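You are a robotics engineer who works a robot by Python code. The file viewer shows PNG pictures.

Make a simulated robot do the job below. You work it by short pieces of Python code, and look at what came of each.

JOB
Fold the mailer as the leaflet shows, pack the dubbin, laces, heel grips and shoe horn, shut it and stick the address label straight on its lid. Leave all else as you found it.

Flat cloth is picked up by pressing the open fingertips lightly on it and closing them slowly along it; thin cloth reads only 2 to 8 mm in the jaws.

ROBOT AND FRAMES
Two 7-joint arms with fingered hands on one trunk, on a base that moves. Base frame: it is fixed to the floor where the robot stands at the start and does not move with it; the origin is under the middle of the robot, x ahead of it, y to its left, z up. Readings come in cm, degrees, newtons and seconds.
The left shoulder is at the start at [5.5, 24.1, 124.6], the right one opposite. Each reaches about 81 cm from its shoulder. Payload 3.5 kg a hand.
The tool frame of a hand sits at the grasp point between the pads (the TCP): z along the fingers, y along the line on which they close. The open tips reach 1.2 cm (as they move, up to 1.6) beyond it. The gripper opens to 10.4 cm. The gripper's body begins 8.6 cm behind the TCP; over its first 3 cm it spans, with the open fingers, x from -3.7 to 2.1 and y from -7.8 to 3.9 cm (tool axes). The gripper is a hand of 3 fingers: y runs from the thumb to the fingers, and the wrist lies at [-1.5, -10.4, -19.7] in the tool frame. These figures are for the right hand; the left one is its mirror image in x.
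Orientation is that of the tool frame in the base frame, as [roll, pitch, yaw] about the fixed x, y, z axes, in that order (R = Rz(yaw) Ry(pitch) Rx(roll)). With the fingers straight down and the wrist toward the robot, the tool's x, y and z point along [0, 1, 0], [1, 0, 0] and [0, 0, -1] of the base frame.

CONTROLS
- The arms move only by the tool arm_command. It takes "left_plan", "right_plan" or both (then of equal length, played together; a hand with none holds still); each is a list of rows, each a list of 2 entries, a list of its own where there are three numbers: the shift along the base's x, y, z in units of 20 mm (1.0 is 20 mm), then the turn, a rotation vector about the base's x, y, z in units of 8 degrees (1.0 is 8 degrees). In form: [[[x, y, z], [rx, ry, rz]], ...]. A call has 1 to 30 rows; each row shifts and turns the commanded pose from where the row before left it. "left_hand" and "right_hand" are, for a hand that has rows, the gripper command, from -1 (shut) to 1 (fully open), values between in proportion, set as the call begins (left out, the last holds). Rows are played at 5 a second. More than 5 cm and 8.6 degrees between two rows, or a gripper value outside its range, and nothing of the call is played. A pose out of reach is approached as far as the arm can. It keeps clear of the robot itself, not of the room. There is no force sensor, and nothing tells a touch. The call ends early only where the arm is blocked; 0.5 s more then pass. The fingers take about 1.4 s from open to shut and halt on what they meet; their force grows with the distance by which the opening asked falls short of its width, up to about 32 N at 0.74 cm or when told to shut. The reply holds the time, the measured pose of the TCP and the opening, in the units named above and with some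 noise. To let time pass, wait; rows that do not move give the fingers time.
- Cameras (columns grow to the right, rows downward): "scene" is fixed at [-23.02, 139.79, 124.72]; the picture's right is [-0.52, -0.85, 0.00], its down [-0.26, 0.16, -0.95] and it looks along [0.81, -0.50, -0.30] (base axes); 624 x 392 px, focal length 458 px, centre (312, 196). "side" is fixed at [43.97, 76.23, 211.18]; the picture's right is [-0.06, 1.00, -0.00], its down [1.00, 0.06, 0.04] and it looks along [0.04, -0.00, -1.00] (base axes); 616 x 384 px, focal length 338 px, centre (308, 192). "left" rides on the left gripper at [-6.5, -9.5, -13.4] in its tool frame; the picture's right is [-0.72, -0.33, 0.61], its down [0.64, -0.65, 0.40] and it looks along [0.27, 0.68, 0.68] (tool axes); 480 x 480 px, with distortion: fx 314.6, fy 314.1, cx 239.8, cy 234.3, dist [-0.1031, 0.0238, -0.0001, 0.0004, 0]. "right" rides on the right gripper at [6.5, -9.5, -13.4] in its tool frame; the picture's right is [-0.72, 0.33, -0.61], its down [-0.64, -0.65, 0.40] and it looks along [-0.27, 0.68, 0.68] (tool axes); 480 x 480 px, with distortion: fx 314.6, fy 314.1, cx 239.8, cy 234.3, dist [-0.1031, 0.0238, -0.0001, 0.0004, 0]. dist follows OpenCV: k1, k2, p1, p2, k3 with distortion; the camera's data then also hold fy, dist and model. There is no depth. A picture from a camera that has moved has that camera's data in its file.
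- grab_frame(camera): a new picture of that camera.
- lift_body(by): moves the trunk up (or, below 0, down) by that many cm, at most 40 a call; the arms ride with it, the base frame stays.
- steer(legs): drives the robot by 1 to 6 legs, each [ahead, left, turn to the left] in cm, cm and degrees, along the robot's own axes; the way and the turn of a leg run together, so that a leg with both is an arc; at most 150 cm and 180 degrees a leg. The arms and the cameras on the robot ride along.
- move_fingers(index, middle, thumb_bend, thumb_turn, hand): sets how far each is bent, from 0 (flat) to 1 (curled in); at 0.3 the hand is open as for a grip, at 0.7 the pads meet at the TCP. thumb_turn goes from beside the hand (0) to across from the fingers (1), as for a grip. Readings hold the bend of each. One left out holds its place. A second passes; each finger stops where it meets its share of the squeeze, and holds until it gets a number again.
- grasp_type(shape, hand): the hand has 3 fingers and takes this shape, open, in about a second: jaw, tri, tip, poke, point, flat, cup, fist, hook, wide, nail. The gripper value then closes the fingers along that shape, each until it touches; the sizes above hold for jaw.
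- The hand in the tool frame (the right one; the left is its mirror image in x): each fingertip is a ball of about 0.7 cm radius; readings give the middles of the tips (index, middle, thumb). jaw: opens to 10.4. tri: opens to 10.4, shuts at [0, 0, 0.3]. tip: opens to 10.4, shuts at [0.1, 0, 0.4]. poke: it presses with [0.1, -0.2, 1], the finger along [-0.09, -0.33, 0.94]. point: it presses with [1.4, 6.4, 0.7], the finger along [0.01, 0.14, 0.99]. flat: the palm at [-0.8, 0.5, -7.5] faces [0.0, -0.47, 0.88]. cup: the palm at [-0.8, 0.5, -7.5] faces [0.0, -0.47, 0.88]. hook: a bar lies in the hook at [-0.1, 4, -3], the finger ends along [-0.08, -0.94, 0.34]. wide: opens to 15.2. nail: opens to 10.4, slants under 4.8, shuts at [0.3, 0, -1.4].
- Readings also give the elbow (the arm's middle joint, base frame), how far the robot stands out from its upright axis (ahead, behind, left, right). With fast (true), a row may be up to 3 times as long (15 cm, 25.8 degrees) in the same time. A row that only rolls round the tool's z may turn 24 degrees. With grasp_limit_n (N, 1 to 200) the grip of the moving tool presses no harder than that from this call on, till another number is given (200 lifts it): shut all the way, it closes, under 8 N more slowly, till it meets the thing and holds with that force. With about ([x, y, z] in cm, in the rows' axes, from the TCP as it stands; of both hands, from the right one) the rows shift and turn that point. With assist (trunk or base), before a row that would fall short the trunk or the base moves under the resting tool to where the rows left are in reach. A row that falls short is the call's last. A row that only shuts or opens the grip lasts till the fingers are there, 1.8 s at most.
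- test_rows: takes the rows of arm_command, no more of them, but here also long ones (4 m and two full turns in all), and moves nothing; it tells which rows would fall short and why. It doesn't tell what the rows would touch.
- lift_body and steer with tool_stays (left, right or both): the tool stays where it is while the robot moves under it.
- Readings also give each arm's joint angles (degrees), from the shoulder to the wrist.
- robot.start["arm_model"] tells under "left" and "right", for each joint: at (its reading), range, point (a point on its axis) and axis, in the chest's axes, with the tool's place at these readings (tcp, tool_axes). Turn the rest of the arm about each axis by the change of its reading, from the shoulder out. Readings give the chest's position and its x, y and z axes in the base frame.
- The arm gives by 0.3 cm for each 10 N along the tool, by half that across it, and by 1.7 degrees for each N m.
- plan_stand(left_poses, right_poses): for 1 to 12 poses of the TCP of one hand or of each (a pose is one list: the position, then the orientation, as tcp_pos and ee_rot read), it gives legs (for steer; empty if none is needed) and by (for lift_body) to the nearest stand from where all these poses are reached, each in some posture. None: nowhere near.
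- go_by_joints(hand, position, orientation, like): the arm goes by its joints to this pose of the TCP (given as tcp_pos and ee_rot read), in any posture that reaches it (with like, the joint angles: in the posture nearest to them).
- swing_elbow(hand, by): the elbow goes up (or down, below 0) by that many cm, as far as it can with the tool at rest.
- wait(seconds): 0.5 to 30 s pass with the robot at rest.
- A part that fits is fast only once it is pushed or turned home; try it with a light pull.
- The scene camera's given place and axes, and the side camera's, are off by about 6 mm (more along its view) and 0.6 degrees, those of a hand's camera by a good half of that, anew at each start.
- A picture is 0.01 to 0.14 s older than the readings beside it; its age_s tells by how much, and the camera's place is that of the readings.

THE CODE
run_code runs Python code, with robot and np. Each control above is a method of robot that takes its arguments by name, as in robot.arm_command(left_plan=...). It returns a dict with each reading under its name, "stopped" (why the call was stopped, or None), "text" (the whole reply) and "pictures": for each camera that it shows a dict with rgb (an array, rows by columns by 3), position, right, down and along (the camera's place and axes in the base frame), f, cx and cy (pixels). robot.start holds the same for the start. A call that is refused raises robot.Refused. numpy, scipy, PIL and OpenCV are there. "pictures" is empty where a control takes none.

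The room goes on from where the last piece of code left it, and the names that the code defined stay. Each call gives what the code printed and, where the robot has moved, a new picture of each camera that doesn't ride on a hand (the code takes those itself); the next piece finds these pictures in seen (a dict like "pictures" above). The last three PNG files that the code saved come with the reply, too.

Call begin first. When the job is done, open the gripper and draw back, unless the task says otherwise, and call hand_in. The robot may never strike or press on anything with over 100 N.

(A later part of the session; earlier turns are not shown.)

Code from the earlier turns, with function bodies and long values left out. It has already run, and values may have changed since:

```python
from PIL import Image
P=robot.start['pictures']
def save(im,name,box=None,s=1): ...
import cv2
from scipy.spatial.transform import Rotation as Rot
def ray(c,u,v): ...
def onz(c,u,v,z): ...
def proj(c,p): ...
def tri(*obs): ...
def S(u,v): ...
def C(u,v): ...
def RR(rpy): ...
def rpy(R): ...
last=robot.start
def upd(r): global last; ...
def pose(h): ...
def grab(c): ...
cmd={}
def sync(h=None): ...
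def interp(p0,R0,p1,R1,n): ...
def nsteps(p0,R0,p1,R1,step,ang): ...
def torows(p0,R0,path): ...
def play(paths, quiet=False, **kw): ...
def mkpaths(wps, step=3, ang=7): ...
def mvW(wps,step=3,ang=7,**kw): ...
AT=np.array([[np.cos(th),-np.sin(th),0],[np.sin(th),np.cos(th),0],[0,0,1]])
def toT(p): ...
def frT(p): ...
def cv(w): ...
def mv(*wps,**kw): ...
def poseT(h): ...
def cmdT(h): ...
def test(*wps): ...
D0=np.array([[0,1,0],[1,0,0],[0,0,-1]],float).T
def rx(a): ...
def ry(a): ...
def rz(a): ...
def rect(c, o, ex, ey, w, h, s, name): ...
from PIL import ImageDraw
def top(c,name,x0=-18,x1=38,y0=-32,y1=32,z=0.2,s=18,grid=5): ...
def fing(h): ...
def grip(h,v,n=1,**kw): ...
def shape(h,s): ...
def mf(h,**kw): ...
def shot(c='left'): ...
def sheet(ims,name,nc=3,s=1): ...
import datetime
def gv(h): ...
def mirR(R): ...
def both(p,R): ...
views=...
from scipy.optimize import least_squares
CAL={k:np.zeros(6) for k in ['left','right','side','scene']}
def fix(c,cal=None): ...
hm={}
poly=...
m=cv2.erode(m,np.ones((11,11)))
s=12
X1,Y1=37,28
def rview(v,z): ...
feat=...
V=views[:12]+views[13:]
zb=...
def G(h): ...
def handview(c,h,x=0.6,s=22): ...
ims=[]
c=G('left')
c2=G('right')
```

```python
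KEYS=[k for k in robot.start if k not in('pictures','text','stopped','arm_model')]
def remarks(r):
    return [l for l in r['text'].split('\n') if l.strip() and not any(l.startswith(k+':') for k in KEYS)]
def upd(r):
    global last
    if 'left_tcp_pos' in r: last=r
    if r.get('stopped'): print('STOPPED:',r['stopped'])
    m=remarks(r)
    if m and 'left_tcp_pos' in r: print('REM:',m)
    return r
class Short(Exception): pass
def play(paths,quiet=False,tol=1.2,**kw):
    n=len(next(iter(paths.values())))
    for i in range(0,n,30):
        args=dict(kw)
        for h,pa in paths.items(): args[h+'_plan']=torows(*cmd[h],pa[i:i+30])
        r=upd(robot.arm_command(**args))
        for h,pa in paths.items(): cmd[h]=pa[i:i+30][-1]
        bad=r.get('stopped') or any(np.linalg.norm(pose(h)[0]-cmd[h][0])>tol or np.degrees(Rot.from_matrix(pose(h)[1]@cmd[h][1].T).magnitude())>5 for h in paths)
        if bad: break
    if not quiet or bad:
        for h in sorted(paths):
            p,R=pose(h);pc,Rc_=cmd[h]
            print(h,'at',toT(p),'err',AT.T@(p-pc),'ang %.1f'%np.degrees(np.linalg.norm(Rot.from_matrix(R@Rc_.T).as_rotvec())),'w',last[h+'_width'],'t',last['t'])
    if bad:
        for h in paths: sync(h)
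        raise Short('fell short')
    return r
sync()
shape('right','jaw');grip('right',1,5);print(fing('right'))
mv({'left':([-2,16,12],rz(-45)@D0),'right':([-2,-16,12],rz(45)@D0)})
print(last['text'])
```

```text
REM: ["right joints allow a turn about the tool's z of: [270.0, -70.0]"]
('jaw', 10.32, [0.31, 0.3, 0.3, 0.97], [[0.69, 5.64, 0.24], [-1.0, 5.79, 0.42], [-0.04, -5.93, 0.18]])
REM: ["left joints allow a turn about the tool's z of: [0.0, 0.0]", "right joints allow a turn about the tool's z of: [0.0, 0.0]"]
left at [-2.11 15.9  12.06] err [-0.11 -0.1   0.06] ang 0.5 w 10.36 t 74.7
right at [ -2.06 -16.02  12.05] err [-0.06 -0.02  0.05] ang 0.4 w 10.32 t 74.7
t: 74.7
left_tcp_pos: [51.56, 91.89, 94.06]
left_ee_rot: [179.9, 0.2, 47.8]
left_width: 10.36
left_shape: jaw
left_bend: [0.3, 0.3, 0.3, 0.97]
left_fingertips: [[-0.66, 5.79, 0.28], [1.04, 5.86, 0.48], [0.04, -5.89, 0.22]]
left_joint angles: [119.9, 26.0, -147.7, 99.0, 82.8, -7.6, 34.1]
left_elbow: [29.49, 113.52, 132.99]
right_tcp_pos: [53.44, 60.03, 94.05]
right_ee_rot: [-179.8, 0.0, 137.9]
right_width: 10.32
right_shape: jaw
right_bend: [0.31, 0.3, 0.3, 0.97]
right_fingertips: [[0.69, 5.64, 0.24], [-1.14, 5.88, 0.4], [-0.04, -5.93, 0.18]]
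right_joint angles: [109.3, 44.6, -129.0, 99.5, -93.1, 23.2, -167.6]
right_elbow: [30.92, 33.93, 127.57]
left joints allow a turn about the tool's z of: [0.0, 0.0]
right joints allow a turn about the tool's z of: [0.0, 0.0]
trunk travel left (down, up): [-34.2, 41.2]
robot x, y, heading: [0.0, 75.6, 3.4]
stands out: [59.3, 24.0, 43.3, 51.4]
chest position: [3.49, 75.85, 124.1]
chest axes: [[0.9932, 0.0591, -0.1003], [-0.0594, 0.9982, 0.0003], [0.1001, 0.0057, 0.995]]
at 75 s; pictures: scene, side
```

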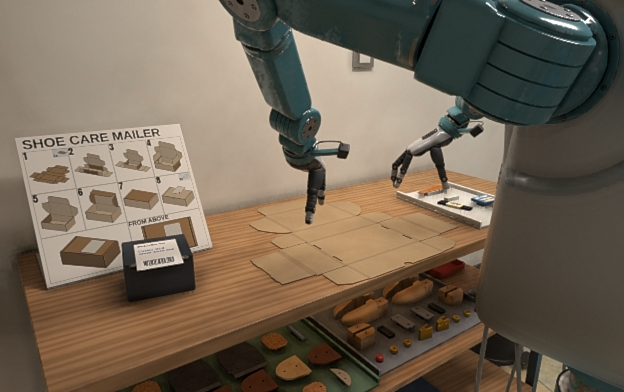

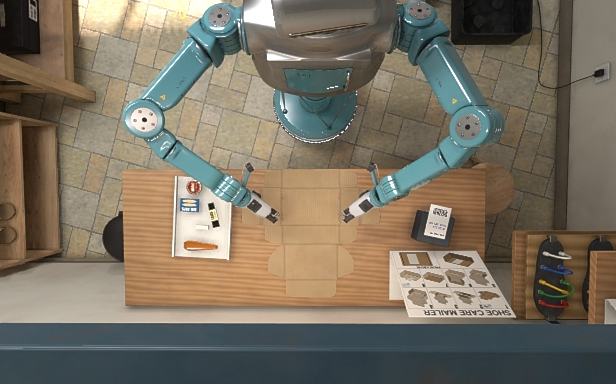

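```python
AM=robot.start['arm_model']
def chest(): return np.array(last['chest position']),np.array(last['chest axes']).T
def fk(h,q,ch=None,full=False):
    m=AM[h];R=np.eye(3);t=np.zeros(3);pts=[];axs=[]
    for i in range(7):
        a=np.array(m['axis'][i]);a=a/np.linalg.norm(a);p=np.array(m['point'][i])
        pts.append(R@p+t);axs.append(R@a)
        K=np.array([[0,-a[2],a[1]],[a[2],0,-a[0]],[-a[1],a[0],0]]);d=np.radians(q[i]-m['at'][i])
        Ri=np.eye(3)+np.sin(d)*K+(1-np.cos(d))*K@K
        t=t+R@(p-Ri@p);R=R@Ri
    c,C_=ch or chest()
    p=c+C_@(R@np.array(m['tcp'])+t);Rt=C_@R@np.array(m['tool_axes']).T
    if full: return p,Rt,np.array(pts)@C_.T+c,np.array(axs)@C_.T
    return p,Rt
def ik(h,p,R,q0,ch=None,iters=60,null=0.15):
    q=np.array(q0,float);rg=np.array(AM[h]['range']);mid=rg.mean(1);hw=(rg[:,1]-rg[:,0])/2
    for it in range(iters):
        pp,Rr,pts,axs=fk(h,q,ch,True)
        e=np.r_[p-pp,20*Rot.from_matrix(R@Rr.T).as_rotvec()]
        J=np.vstack([np.cross(axs,pp-pts).T,20*axs.T])
        Ji=J.T@np.linalg.inv(J@J.T+1.0*np.eye(6))
        dq=Ji@e;u=(q-mid)/hw
        if it<iters-8: dq+=(np.eye(7)-np.linalg.pinv(J)@J)@(-null*u**5)
        dq*=min(1,0.3/max(1e-9,np.abs(dq).max()))
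        q=np.clip(q+np.degrees(dq),rg[:,0],rg[:,1])
    pp,Rr=fk(h,q,ch);err=np.linalg.norm(np.r_[p-pp,20*Rot.from_matrix(R@Rr.T).as_rotvec()])
    return q,err,np.minimum(q-rg[:,0],rg[:,1]-q).min()
def Q(h): return np.array(last[h+'_joint angles'])
for h in('left','right'): print(fk(h,Q(h))[0]-pose(h)[0])
rng=np.random.default_rng(0)
def ikall(h,pT,RT,dx=0,dz=0,dy=0,n=10,show=4):
    c,C_=chest();ch=(c+AT@[dx,dy,dz],C_);rg=np.array(AM[h]['range']);out=[]
    for k in range(n):
        q0=Q(h) if k==0 else rg[:,0]+(rg[:,1]-rg[:,0])*rng.uniform(0.15,0.85,7)
        q,e,mg=ik(h,frT(pT),AT@RT,q0,ch)
        if e<0.3 and not any(np.abs(q-o[0]).max()<15 for o in out): out.append((q,mg,toT(fk(h,q,ch,True)[2][3])))
    out.sort(key=lambda o:-o[1])
    for o in out[:show]: print('  ',h,np.round(o[0]),'margin %.0f'%o[1],'elbow',np.round(o[2]))
    if not out and show: print('  none')
    return out
for dx,dz in[(0,0),(0,12),(8,12),(8,20)]:
    print(dx,dz);ikall('left',[0,0,1],rz(-90)@D0,dx,dz,show=2);ikall('left',[0,0,1],D0,dx,dz,show=2)
```

```text
[-0.02  0.08 -0.16]
[-0.01  0.15 -0.08]
0 0
   left [  76.   -1. -101.   34.  -54.   51.  106.] margin 22 elbow [-21.  24.  31.]
   left [ 68.  -1. -71.  34.  94. -59. -70.] margin 22 elbow [-22.  23.  29.]
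   left [ 66.   4. -88.  70.  25. -69.  78.] margin 27 elbow [-23.  26.  27.]
   left [ 43.  -5. -50.  70.  -4. -74.  51.] margin 18 elbow [-30.  22.  19.]
0 12
  none
   left [ 53.  -9. -83.  37.  12. -48.  75.] margin 14 elbow [-27.  19.  34.]
   left [ 40. -16. -39.  37. -19. -47.  53.] margin 7 elbow [-31.  17.  31.]
8 12
   left [ 58.   3. -89.  41. 105. -41. -72.] margin 26 elbow [-17.  25.  35.]
   left [  63.    2. -106.   41.  -56.   35.  104.] margin 25 elbow [-16.  25.  37.]
   left [ 45.   2. -84.  66.   3. -64.  83.] margin 25 elbow [-22.  25.  31.]
   left [ 31.  -2. -60.  66. -13. -63.  65.] margin 21 elbow [-27.  23.  27.]
8 20
  none
   left [ 40. -10. -82.  34.  -6. -44.  86.] margin 13 elbow [-24.  19.  38.]
   left [ 30. -15. -45.  34. -33. -39.  69.] margin 8 elbow [-28.  17.  37.]
at 75 s; pictures: none, as the robot has not moved
```

```python
KEYS+=["left joints allow a turn about the tool's z of","right joints allow a turn about the tool's z of"]
mv({'left':([-8,22,14],rz(-20)@D0),'right':([-8,-22,14],rz(20)@D0)})
upd(robot.steer(legs=[[7,0,0]]));upd(robot.lift_body(by=4));sync()
print(last['robot x, y, heading'],last['chest position'],poseT('left')[0])
def gj(h,pT,RT,like=None):
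    kw={} if like is None else {'like':[float(x) for x in like]}
    r=upd(robot.go_by_joints(hand=h,position=frT(pT).tolist(),orientation=rpy(AT@RT).tolist(),**kw));sync(h)
    print(h,poseT(h)[0],Q(h));return r
ikall('left',[0,4,1],rz(-90)@D0,n=16,show=6)
for p in([-20,-7,-1],[-6,-7,5]): ikall('right',p,rz(15)@ry(-25)@D0,n=16,show=6);print()
print(Q('left'),Q('right'))
```

```text
left at [-8.29 22.02 13.98] err [-0.29  0.02 -0.02] ang 0.3 w 10.36 t 76.1
right at [ -7.96 -22.07  14.14] err [ 0.04 -0.07  0.14] ang 0.5 w 10.32 t 76.1
REM: ['right hand out of reach, approached as far as the arm can: row 1']
[6.79, 75.76, 3.5] [11.2, 76.17, 121.33] [-1.24 22.04 14.91]
   left [ 70.  23. -84.  80.  91. -51. -43.] margin 46 elbow [-16.  36.  26.]
   left [ 56.  19. -62.  80.  76. -66. -45.] margin 42 elbow [-18.  34.  21.]
   left [  60.   21.  -67.   80. -100.   62.  136.] margin 36 elbow [-18.  35.  22.]
   left [ 71.  23. -85.  80. -88.  51. 137.] margin 35 elbow [-15.  36.  26.]
   left [ 44.  10. -40.  80.  60. -80. -52.] margin 33 elbow [-21.  30.  17.]
   left [  99.   15. -131.   80.  -33.   24.  112.] margin 16 elbow [-12.  32.  38.]
   right [-46.  -6. -17. 133.   1. -21. -20.] margin 11 elbow [-64. -18.  19.]
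   right [-44.   1. -20. 133. -17. -22.   2.] margin 11 elbow [-63. -21.  18.]
   right [-36.  18. -31. 133. -43. -33.  39.] margin 11 elbow [-59. -29.  16.]
   right [-40.  10. -26. 133. -33. -27.  24.] margin 11 elbow [-61. -25.  17.]
   right [-26.  29. -43. 133. -51. -44.  56.] margin 11 elbow [-54. -35.  15.]
   right [ -9.  40. -62. 133. -54. -59.  70.] margin 11 elbow [-47. -39.  15.]

   right [ -8.   9. -25. 132. -12. -54.  14.] margin 12 elbow [-46. -25.   9.]
   right [  3.  26. -39. 132. -17. -59.  39.] margin 12 elbow [-41. -33.  11.]
   right [ 43.  45. -83. 132. -20. -73.  79.] margin 12 elbow [-27. -41.  20.]
   right [  59.   44. -101.  132.  -19.  -77.   92.] margin 12 elbow [-23. -40.  24.]
   right [  26.   41.  -65.  132.  160.   68. -115.] margin 4 elbow [-32. -39.  16.]

[ 122.3   53.4 -129.9  126.9   52.6  -45.9   70.1] [ 120.9   64.9 -127.4  126.1 -122.9   45.9 -124.3]
at 79 s; pictures: scene, side
```

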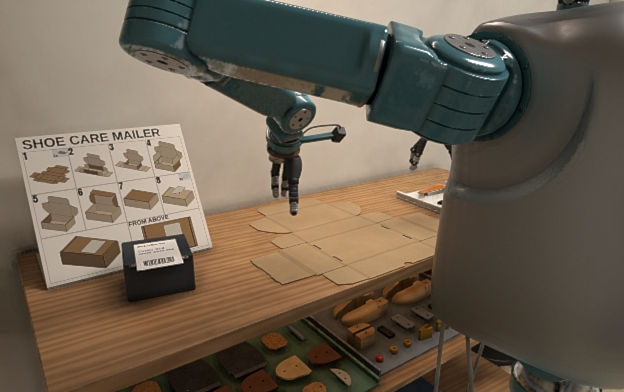

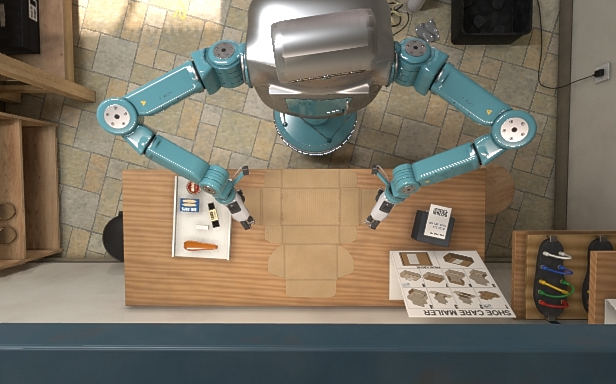

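```python
print(last['trunk travel left (down, up)'],last['chest axes'])
o=ikall('right',[-4,-24,16],rz(20)@D0,n=16,show=6)
o2=ikall('left',[-4,24,16],rz(-20)@D0,n=16,show=6)
```

```text
[-30.7, 44.8] [[0.9908, 0.0589, -0.1222], [-0.0594, 0.9982, 0.0], [0.1219, 0.0073, 0.9925]]
   right [ 31.  59. -20. 131.  55. -81.  28.] margin 13 elbow [-32. -47.  25.]
   right [ -30.  122.   18.  131. -126.   32. -114.] margin 13 elbow [-29. -47.  51.]
   right [  50.   72.  -45.  131. -121.   68. -144.] margin 13 elbow [-32. -50.  32.]
   right [ 78.  76. -76. 131.  60. -60.  42.] margin 13 elbow [-32. -50.  36.]
   right [ 92.  77. -92. 131.  60. -57.  44.] margin 13 elbow [-31. -50.  38.]
   right [  92.   77.  -92.  131. -120.   57. -136.] margin 13 elbow [-31. -50.  38.]
   left [ 89.  67. -88. 133.  55. -64.  54.] margin 11 elbow [-27.  53.  37.]
   left [ 74.  66. -71. 133.  54. -69.  49.] margin 11 elbow [-28.  53.  34.]
   left [  71.   66.  -68.  133. -126.   70. -131.] margin 11 elbow [-28.  53.  33.]
   left [ 44.  55. -36. 133.  50. -84.  37.] margin 11 elbow [-28.  50.  26.]
   left [-41. 128.  32. 133.  50. -39.  77.] margin 11 elbow [-25.  50.  51.]
   left [ -41.  127.   32.  133. -130.   39. -103.] margin 11 elbow [-25.  50.  50.]
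at 79 s; pictures: none, as the robot has not moved
```

```python
upd(robot.steer(legs=[[-4,0,0]],tool_stays='both'));upd(robot.lift_body(by=9,tool_stays='both'));sync()
def st():
    print('base',last['robot x, y, heading'],'chest',toT(last['chest position']),last['trunk travel left (down, up)'])
    for h in('left','right'): print(h,poseT(h)[0],Q(h),'elbow',toT(last[h+'_elbow']))
st()
ikall('left',[0,4,1],rz(-90)@D0,n=16,show=4)
for p in([-20,-7,-1],[-6,-7,5]): ikall('right',p,rz(15)@ry(-25)@D0,n=16,show=4);print()
```

```text
base [3.08, 75.66, 3.3] chest [-49.46   2.43  48.34] [-39.7, 35.8]
left [-1.2  22.02 14.7 ] [ 102.2   43.8 -129.   106.2   43.3  -34.8   72.5] elbow [-24.13  45.81  49.83]
right [ -1.18 -21.93  14.8 ] [ 100.7   52.7 -126.7  105.6 -132.4   32.7 -119.3] elbow [-27.17 -44.23  48.56]
   left [ 67.   2. -99.  30. -54.  49.  97.] margin 25 elbow [-21.  25.  34.]
   left [ 58.   1. -65.  30. -89.  58. 100.] margin 24 elbow [-22.  24.  32.]
   left [ 53.  -2. -43.  30.  69. -64. -81.] margin 21 elbow [-23.  23.  30.]
   left [ 76. -21. 145.  30.  85.  57.  64.] margin 2 elbow [-21.  17.  38.]
   right [ -12.   29.  -49.  109.  126.   39. -106.] margin 35 elbow [-53. -34.  21.]
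   right [  6.  37. -73. 109. -53. -54.  90.] margin 35 elbow [-45. -38.  23.]
   right [-29.   5. -21. 109. -29. -17.  24.] margin 28 elbow [-61. -23.  21.]
   right [-32.  -4. -13. 109.   2. -14. -14.] margin 19 elbow [-62. -19.  22.]

   right [  6.  22. -40. 106. -20. -41.  45.] margin 38 elbow [-44. -31.  20.]
   right [ 17.  31. -55. 106. -24. -46.  64.] margin 38 elbow [-40. -35.  22.]
   right [ 35.  37. -79. 106. -26. -54.  85.] margin 38 elbow [-34. -38.  27.]
   right [ -2.  10. -26. 106. -12. -36.  21.] margin 33 elbow [-48. -26.  18.]
at 83 s; pictures: scene, side
```

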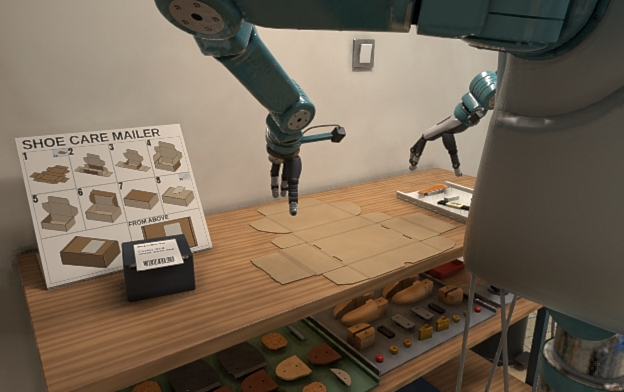

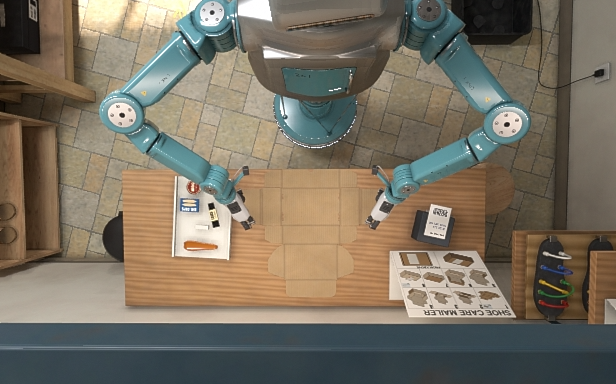

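```python
upd(robot.lift_body(by=-3,tool_stays='both'));sync()
mv(both([-6,22,22],rz(-20)@D0))
gj('right',[-10,-20,20],rz(15)@ry(-15)@D0,like=[35,37,-65,110,15,-65,60])
gj('left',[-6,16,18],rz(-45)@D0,like=[55,30,-65,100,55,-65,10])
st()
```

```text
left at [-6.23 22.11 21.93] err [-0.23  0.11 -0.07] ang 0.1 w 10.36 t 85.0
right at [ -6.07 -22.06  22.05] err [-0.07 -0.06  0.05] ang 0.2 w 10.32 t 85.0
right [ -9.93 -20.14  19.99] [ 34.2  70.6 -46.9 142.1  24.9 -61.6  58.5]
left [-5.89 15.9  17.95] [ 51.2  43.9 -50.8 117.1  56.4 -71.6  13.6]
base [3.08, 75.66, 3.3] chest [-48.64   2.58  45.16] [-36.7, 38.8]
left [-5.89 15.9  17.95] [ 51.2  43.9 -50.8 117.1  56.4 -71.6  13.6] elbow [-28.79  45.79  30.35]
right [ -9.92 -20.13  19.98] [ 33.   70.2 -45.5 142.1  25.2 -61.9  57.7] elbow [-38.86 -48.93  35.54]
at 92 s; pictures: scene, side
```

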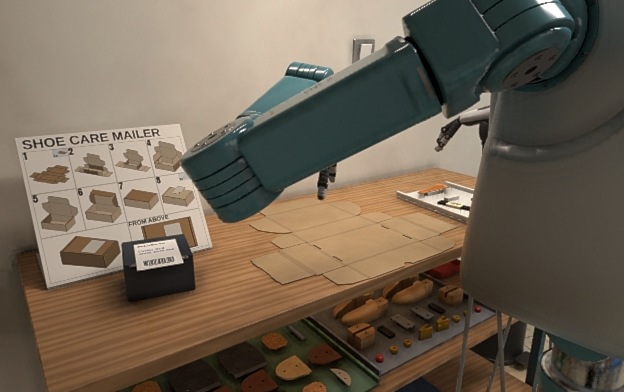

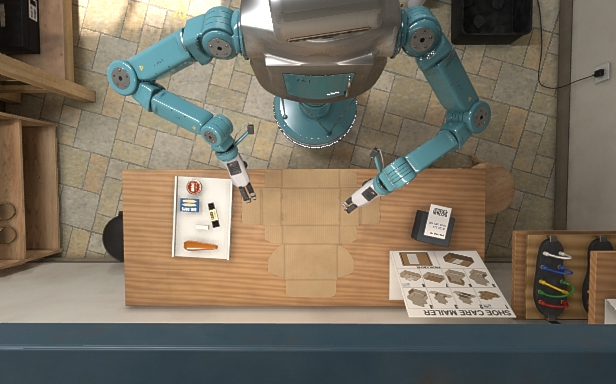

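```python
def tips(h):
    p,R=poseT(h);return p+np.array(last[h+'_fingertips'])@R.T
RH=rz(-85)@D0
mv({'left':([2,3,4],RH),'right':([-8,-26,16],None)})
for z in [2.2,1.8,1.5,1.3,1.1,0.9]:
    mv({'left':([2,3,z],RH)});print('   ',last['left_fingertips'],tips('left')[:,2])
```

```text
left at [1.88 3.08 3.73] err [-0.12  0.08 -0.27] ang 0.4 w 10.36 t 93.6
right at [ -7.93 -26.05  16.12] err [ 0.07 -0.05  0.12] ang 0.3 w 10.32 t 93.6
left at [1.96 3.19 1.97] err [-0.04  0.19 -0.23] ang 0.4 w 10.36 t 94.2
    [[-0.66, 5.79, 0.28], [1.04, 5.86, 0.48], [0.04, -5.89, 0.22]] [1.66 1.46 1.78]
left at [1.85 3.27 1.72] err [-0.15  0.27 -0.08] ang 0.4 w 10.36 t 94.7
    [[-0.66, 5.79, 0.28], [1.04, 5.86, 0.48], [0.04, -5.89, 0.22]] [1.4  1.2  1.54]
left at [1.9  3.23 1.45] err [-0.1   0.23 -0.05] ang 0.5 w 10.36 t 95.3
    [[-0.66, 5.79, 0.28], [1.04, 5.86, 0.48], [0.04, -5.89, 0.22]] [1.13 0.93 1.27]
left at [1.95 3.05 1.45] err [-0.05  0.05  0.15] ang 0.3 w 10.33 t 95.8
    [[-0.66, 5.79, 0.28], [1.04, 5.86, 0.48], [0.04, -5.89, 0.22]] [1.16 0.97 1.24]
left at [1.92 2.98 1.2 ] err [-0.08 -0.02  0.1 ] ang 0.3 w 10.28 t 96.4
    [[-0.66, 5.79, 0.28], [1.07, 5.76, 0.37], [0.04, -5.89, 0.22]] [0.94 0.85 0.96]
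left at [1.91 2.95 1.21] err [-0.09 -0.05  0.31] ang 0.9 w 10.38 t 97.1
    [[-0.66, 5.79, 0.28], [1.15, 5.66, 0.4], [0.04, -5.89, 0.22]] [1.01 0.89 0.91]
at 97 s; pictures: scene, side
```

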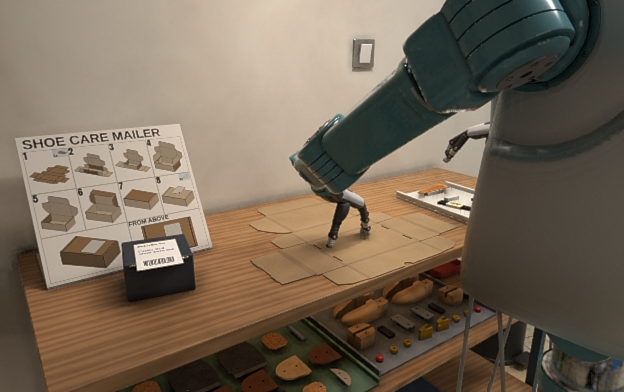

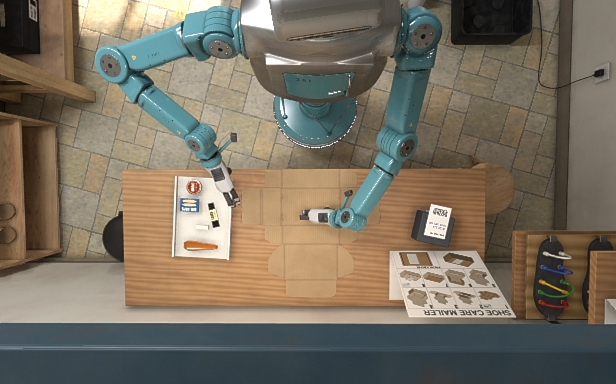

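```python
mv({'left':([2,3,1.0],RH)})
mv({'left':([-1.5,3,1.0],RH)},step=0.5)
print(tips('left'))
top(G('side'),'a.png',x0=-22,s=14);c=G('left');save(c['rgb'],'b.png',None,2)
```

```text
left at [2.02 3.12 1.34] err [0.02 0.12 0.34] ang 0.8 w 10.4 t 97.8
left at [-1.34  2.92  1.36] err [ 0.16 -0.08  0.36] ang 0.5 w 10.38 t 99.5
[[-1.47 -2.9   1.12]
 [ 0.26 -2.82  1.05]
 [-1.83  8.79  1.1 ]]
at 100 s; pictures: scene, side, a.png, b.png
```

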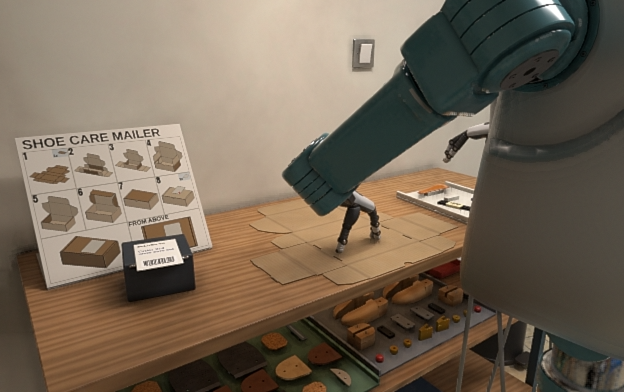

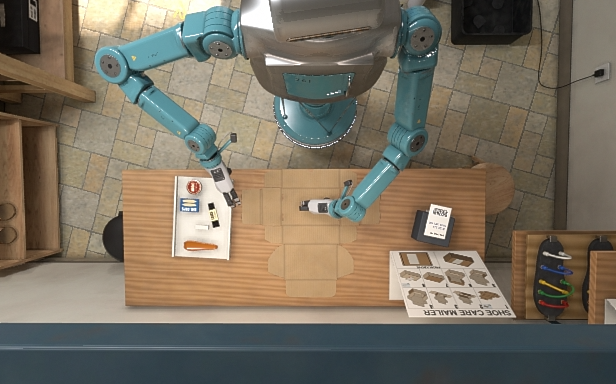

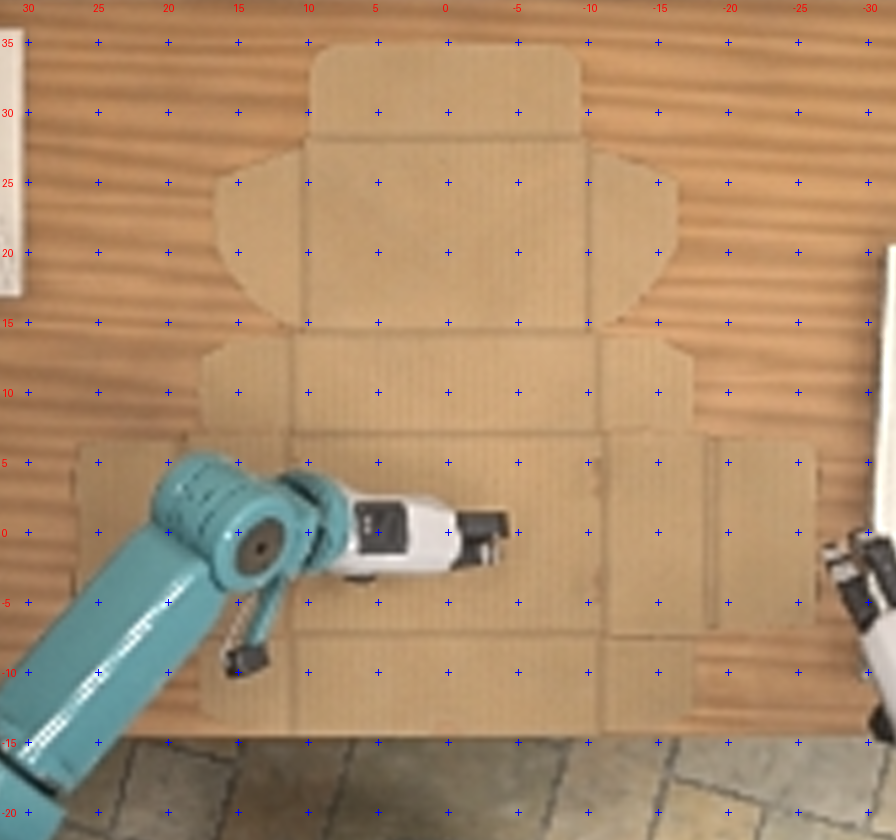

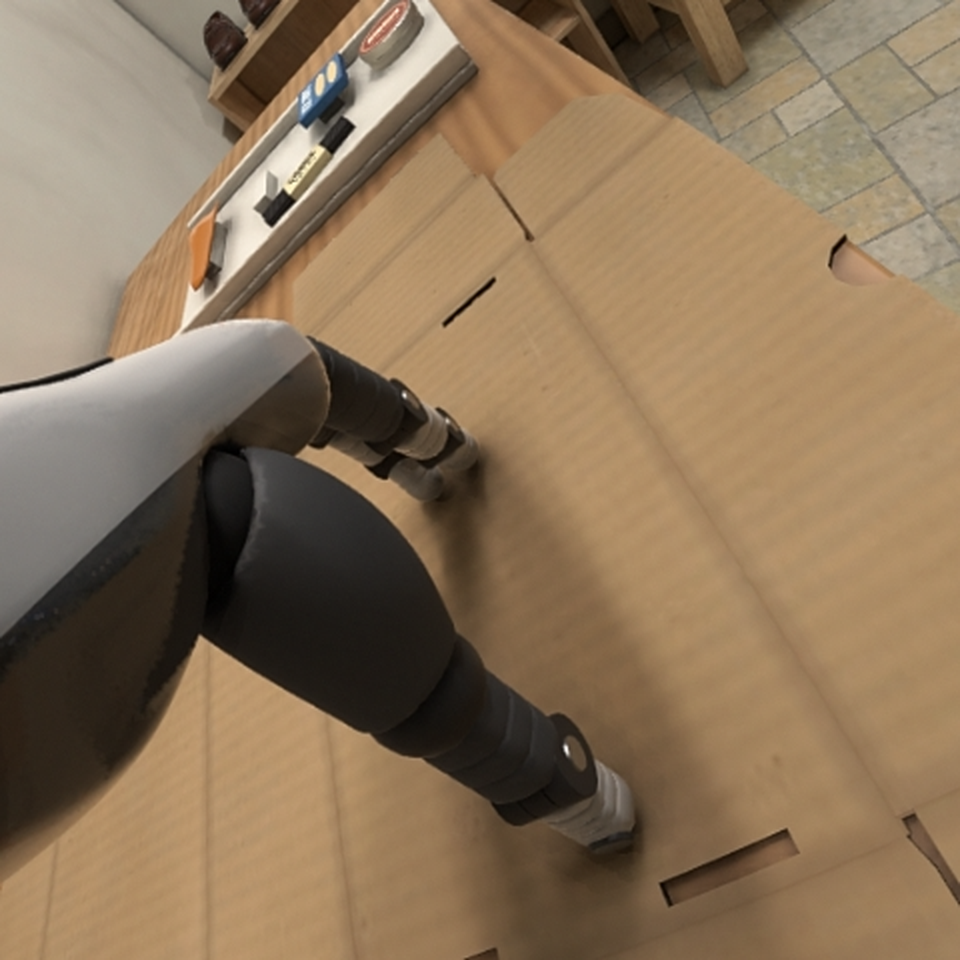

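```python
mv({'left':([2,0.5,4],RH)})
shape('left','wide');upd(robot.wait(seconds=0.5));print(fing('left'));print(tips('left'))
c=G('left');save(c['rgb'],'b.png',None,2)
```

```text
left at [1.86 0.44 3.97] err [-0.14 -0.06 -0.03] ang 0.5 w 10.4 t 100.4
('wide', 15.18, [0.14, 0.16, 0.0, 1.0], [[-0.57, 8.28, -1.33], [1.17, 8.24, -1.3], [0.01, -8.41, -1.48]])
[[ 2.03 -7.88  5.22]
 [ 3.76 -7.69  5.19]
 [ 1.15  8.79  5.51]]
at 102 s; pictures: scene, side, b.png
```

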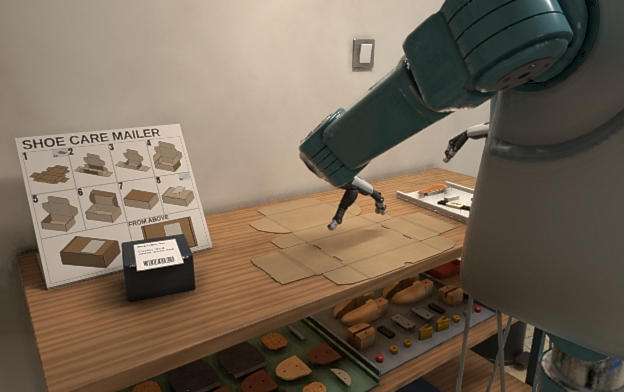

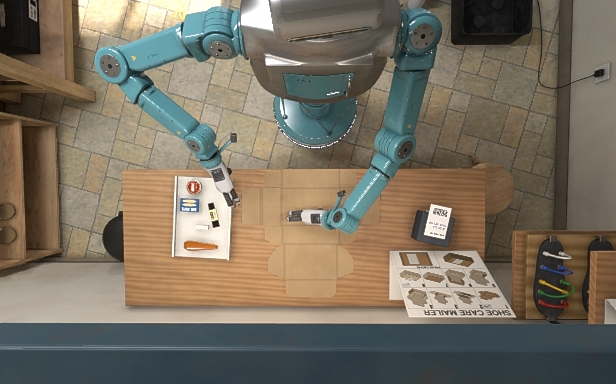

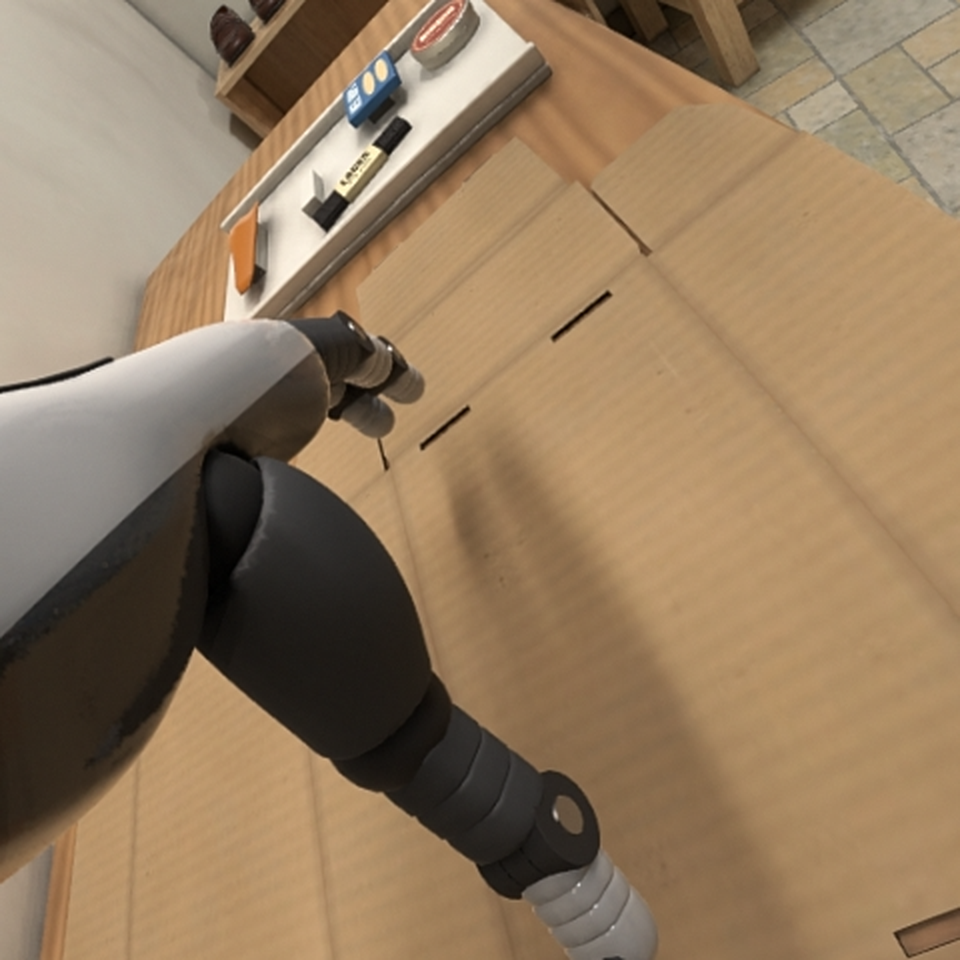

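```python
for z in [0.3,-0.3,-0.6,-0.85]:
    mv({'left':([2,0.3,z],RH)});print('   ',last['left_fingertips'],tips('left')[:,2])
mv({'left':([0.5,0.3,-0.85],RH)},step=0.4);print('   ',last['left_fingertips'],tips('left')[:,2])
top(G('side'),'a.png',x0=-22,s=14);c=G('left');save(c['rgb'],'b.png',None,2)
```

```text
left at [1.83 0.39 0.33] err [-0.17  0.09  0.03] ang 0.2 w 15.19 t 102.6
    [[-0.57, 8.28, -1.33], [1.1, 8.28, -1.37], [0.01, -8.41, -1.48]] [1.63 1.67 1.84]
left at [ 1.7   0.58 -0.36] err [-0.3   0.28 -0.06] ang 0.4 w 15.19 t 103.2
    [[-0.57, 8.28, -1.33], [1.1, 8.28, -1.37], [0.01, -8.41, -1.48]] [0.91 0.95 1.18]
left at [ 1.79  0.56 -0.45] err [-0.21  0.26  0.15] ang 0.2 w 15.19 t 103.8
    [[-0.57, 8.28, -1.33], [1.1, 8.28, -1.37], [0.01, -8.41, -1.48]] [0.88 0.92 1.03]
left at [ 1.88  0.54 -0.43] err [-0.12  0.24  0.42] ang 0.4 w 15.19 t 104.3
    [[-0.57, 8.28, -1.33], [1.1, 8.39, -1.37], [0.01, -8.41, -1.48]] [0.96 1.   0.99]
left at [ 0.69  0.43 -0.41] err [0.19 0.13 0.44] ang 0.6 w 15.19 t 105.5
    [[-0.57, 8.28, -1.33], [1.2, 8.49, -1.4], [0.01, -8.41, -1.48]] [0.99 1.07 1.  ]
at 105 s; pictures: scene, side, a.png, b.png
```

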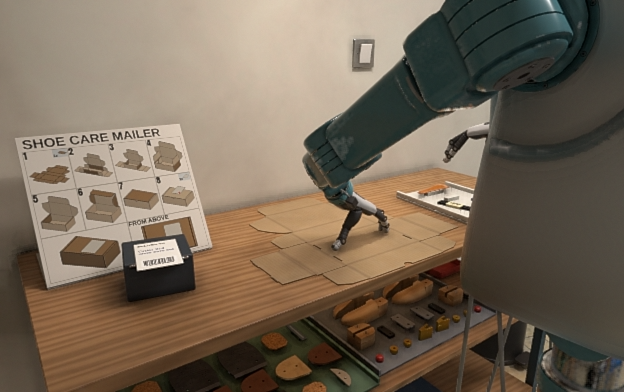

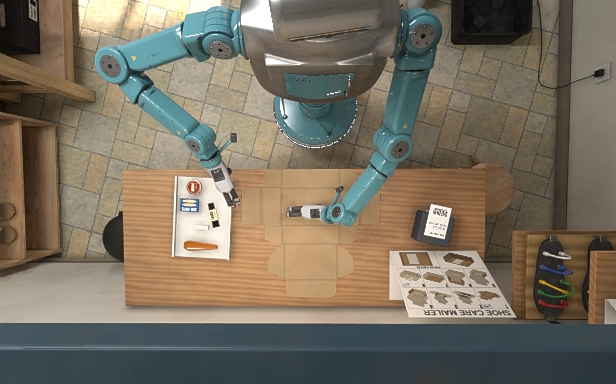

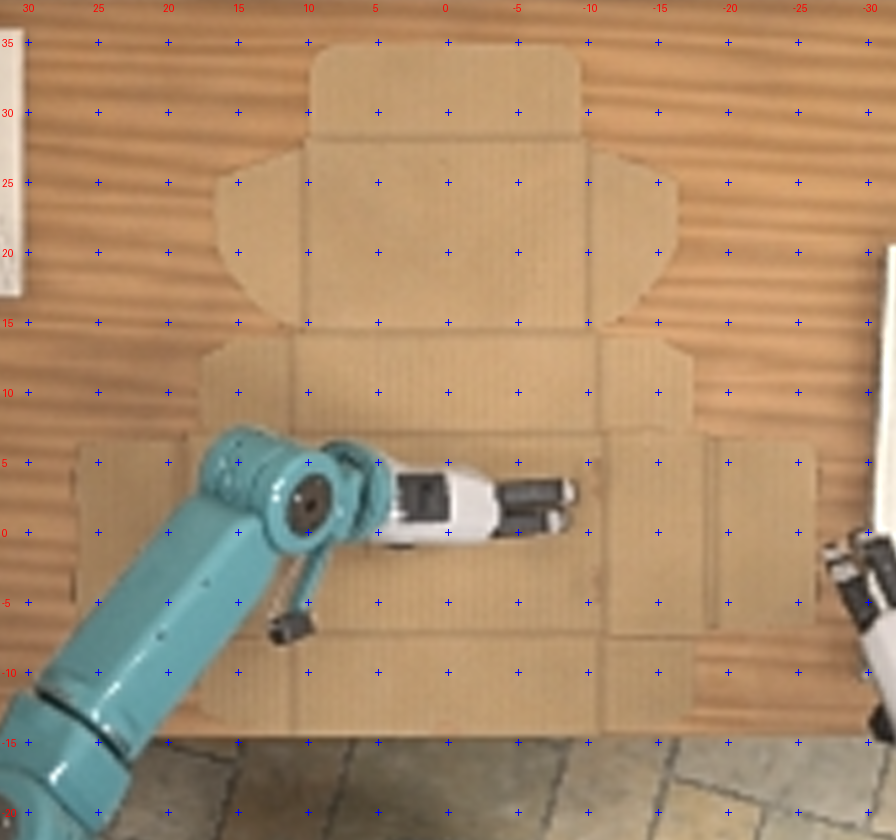

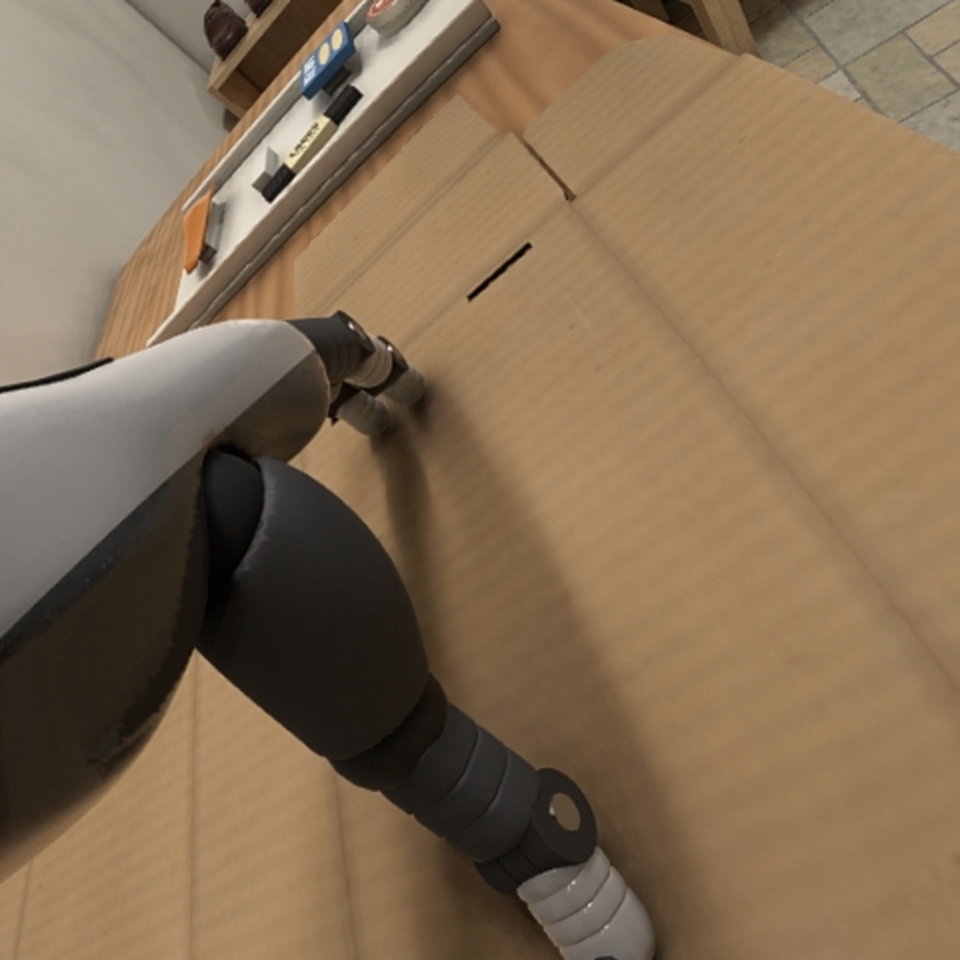

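```python
def at(pt,target,R): return (np.array(target,float)-R@np.array(pt,float),R)
mv({'left':([2,3,6],RH)})
shape('left','jaw');upd(robot.wait(seconds=0.5));print(fing('left'),fing('right'))
Rl=rz(-15)@ry(-12)@D0;Rr=mirR(Rl)
TH=[0,-5.9,0.2]
def thumbs(x,y,z): return {'left':at(TH,[x,y,z],Rl),'right':at(TH,[x,-y,z],Rr)}
mv(thumbs(8.8,22,6))
for z in[1.5,0.9,0.7,0.55]:
    mv(thumbs(8.8,22,z));print(tips('left')[2],tips('right')[2])
save(G('left')['rgb'],'a.png',None,2)
```

```text
left at [2.09 3.26 6.03] err [0.09 0.26 0.03] ang 0.4 w 15.19 t 106.6
('jaw', 10.18, [0.31, 0.3, 0.3, 0.97], [[-0.56, 5.87, 0.37], [1.13, 5.97, 0.48], [0.01, -5.9, 0.26]]) ('jaw', 10.32, [0.31, 0.3, 0.3, 0.97], [[0.69, 5.64, 0.24], [-1.14, 5.88, 0.4], [-0.04, -5.93, 0.18]])
left at [14.22 20.45  7.4 ] err [-0.11 -0.07 -0.02] ang 0.3 w 10.18 t 110.6
right at [ 14.07 -20.42   7.44] err [-0.26  0.1   0.02] ang 0.4 w 10.32 t 110.6
left at [14.18 20.42  2.87] err [-0.15 -0.1  -0.05] ang 0.4 w 10.18 t 111.5
right at [ 14.34 -20.41   2.72] err [ 0.01  0.11 -0.2 ] ang 0.4 w 10.32 t 111.5
[ 8.67 21.95  1.4 ] [  8.8  -21.96   1.29]
left at [14.24 20.52  2.38] err [-0.1  -0.    0.06] ang 0.4 w 10.18 t 112.0
right at [ 14.27 -20.43   2.13] err [-0.06  0.08 -0.19] ang 0.3 w 10.32 t 112.0
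[ 8.72 22.03  0.92] [  8.72 -21.98   0.7 ]
left at [14.24 20.63  2.12] err [-0.09  0.11 -0.  ] ang 0.4 w 10.18 t 112.7
right at [ 14.16 -20.35   2.17] err [-0.17  0.17  0.05] ang 0.4 w 10.32 t 112.7
[ 8.73 22.15  0.65] [  8.62 -21.9    0.75]
left at [14.24 20.49  2.13] err [-0.09 -0.03  0.16] ang 0.4 w 10.18 t 113.1
right at [ 14.26 -20.37   1.97] err [-0.07  0.14 -0.  ] ang 0.4 w 10.32 t 113.1
[ 8.73 22.01  0.66] [  8.71 -21.92   0.56]
at 113 s; pictures: scene, side, a.png
```

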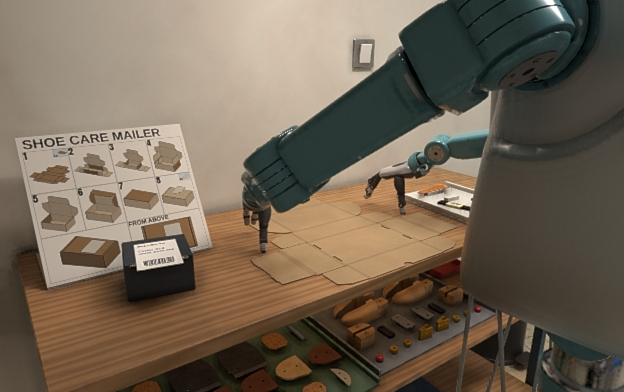

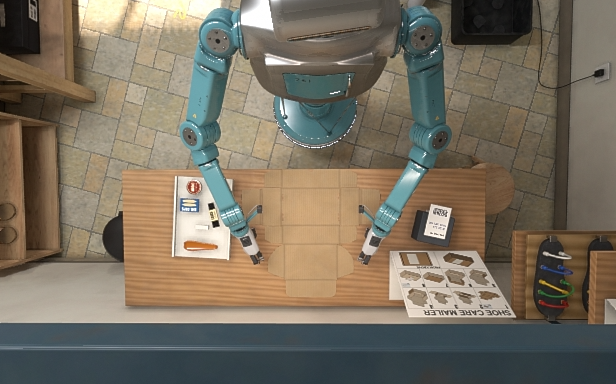

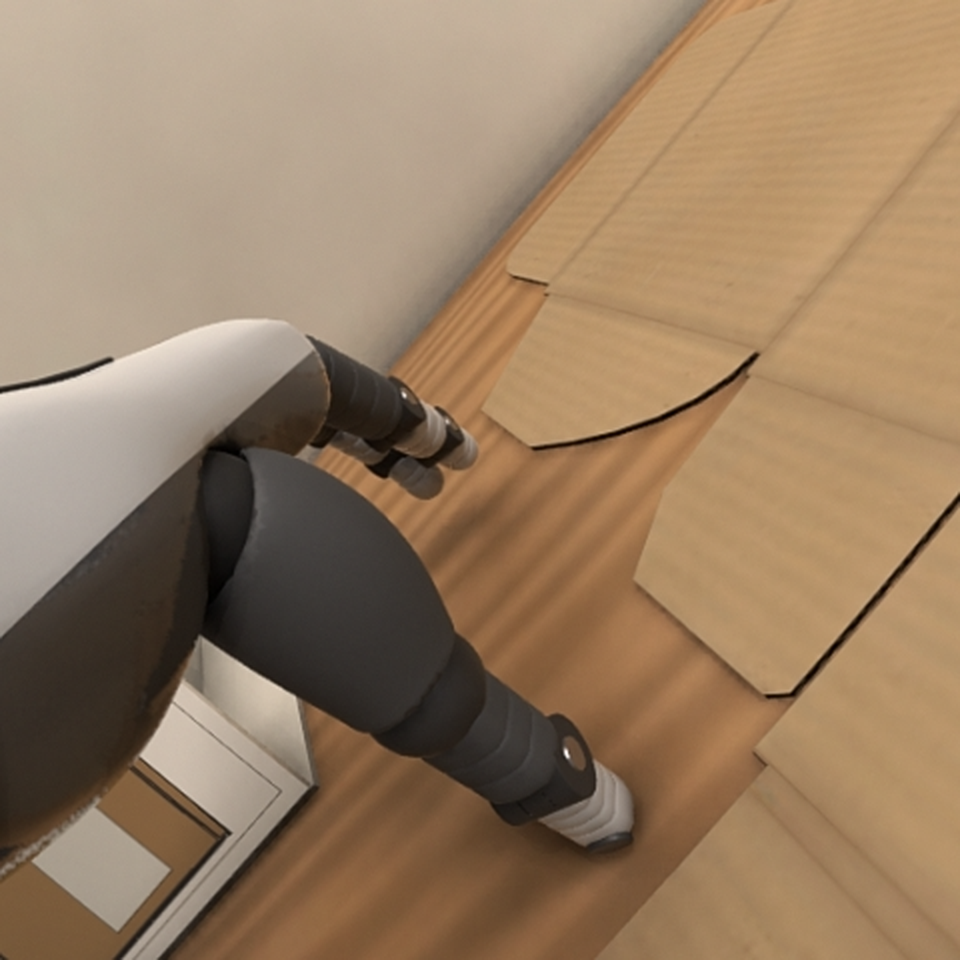

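```python
mv(thumbs(8.8,22,0.45));print(tips('left')[2],tips('right')[2])
mv(thumbs(6.0,22,0.45),step=0.4);print(tips('left')[2],tips('right')[2])
top(G('side'),'a.png',x0=-22,s=14);save(G('left')['rgb'],'b.png',None,2)
```

```text
left at [14.21 20.5   2.08] err [-0.13 -0.02  0.21] ang 0.4 w 9.7 t 113.7
right at [ 14.22 -20.45   2.05] err [-0.12  0.07  0.18] ang 0.4 w 9.78 t 113.7
[ 8.69 22.03  0.62] [  8.67 -22.     0.64]
left at [11.37 20.61  2.02] err [-0.17  0.09  0.15] ang 0.5 w 9.68 t 115.5
right at [ 11.57 -20.45   2.05] err [0.04 0.07 0.18] ang 0.3 w 9.3 t 115.5
[ 5.85 22.14  0.57] [  6.3  -21.71   0.64]
at 116 s; pictures: scene, side, a.png, b.png
```

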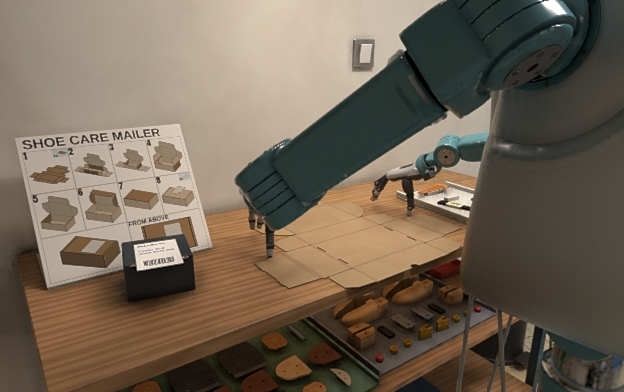

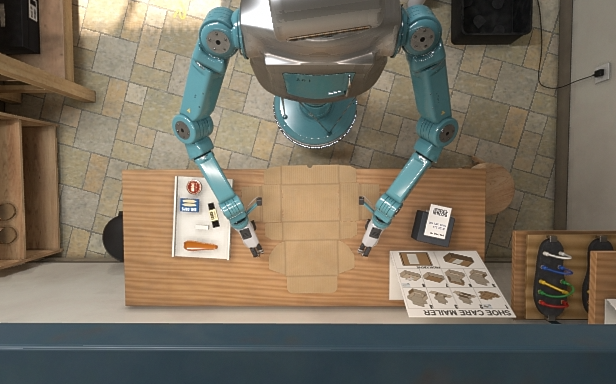

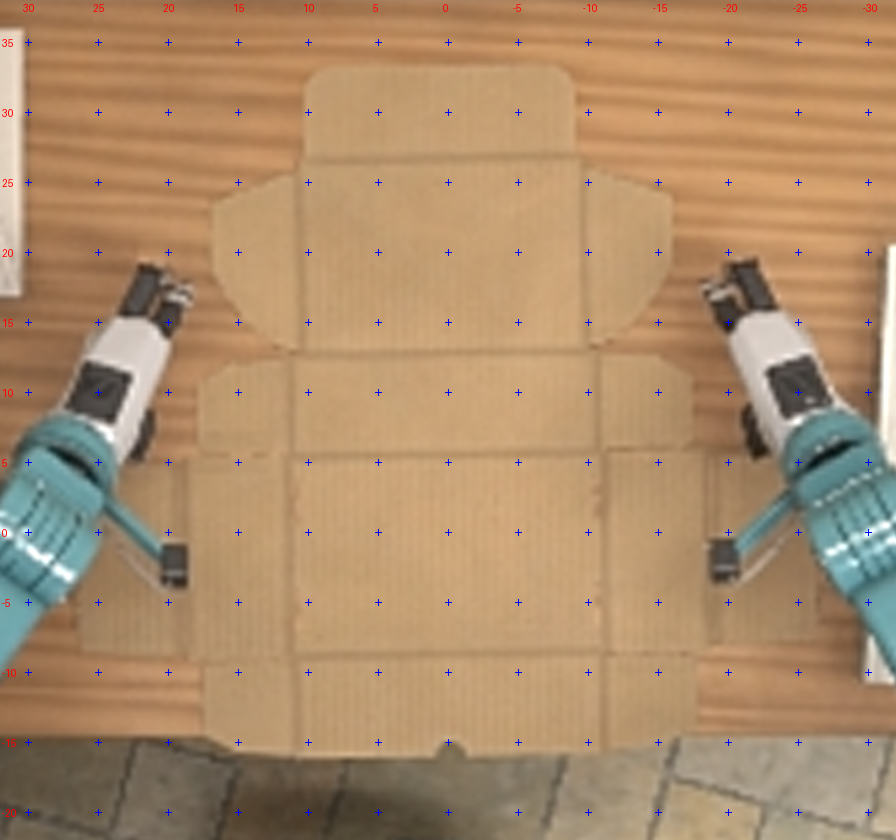

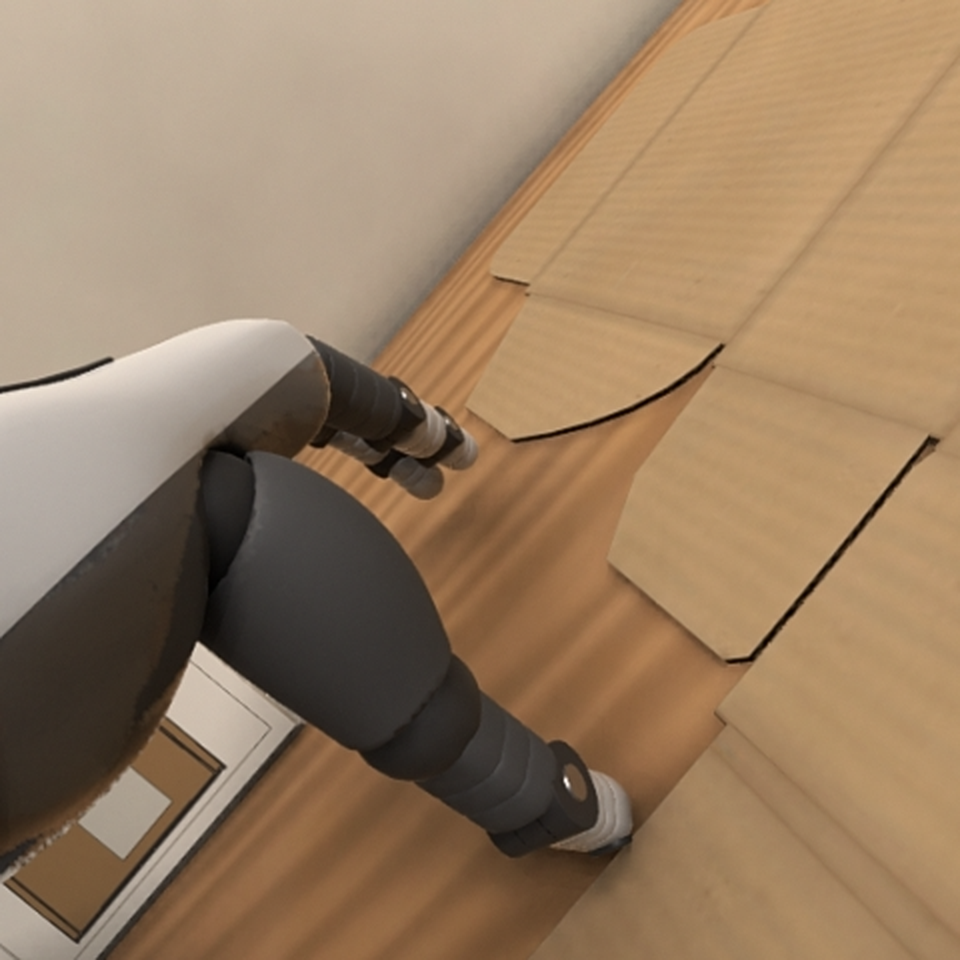

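```python
mv({'left':at(TH,[4.4,22,0.5],Rl),'right':at(TH,[4.0,-22,0.5],Rr)},step=0.4);print(tips('left')[2],tips('right')[2])
save(G('left')['rgb'],'b.png',(280,280,400,480),5)
mv(thumbs(5.5,22,0.7),thumbs(6.5,22,6))
top(G('side'),'a.png',x0=-22,s=14)
```

```text
left at [ 9.89 20.63  2.22] err [-0.05  0.11  0.3 ] ang 0.5 w 8.97 t 119.9
right at [  9.61 -20.4    2.1 ] err [0.08 0.12 0.18] ang 0.3 w 9.14 t 119.9
[ 5.07 21.82  1.05] [  4.69 -21.71   0.86]
left at [11.96 20.7   7.5 ] err [-0.07  0.18  0.08] ang 0.5 w 9.88 t 121.2
right at [ 11.99 -20.27   7.28] err [-0.04  0.25 -0.14] ang 0.3 w 9.76 t 121.2
at 121 s; pictures: scene, side, b.png, a.png
```

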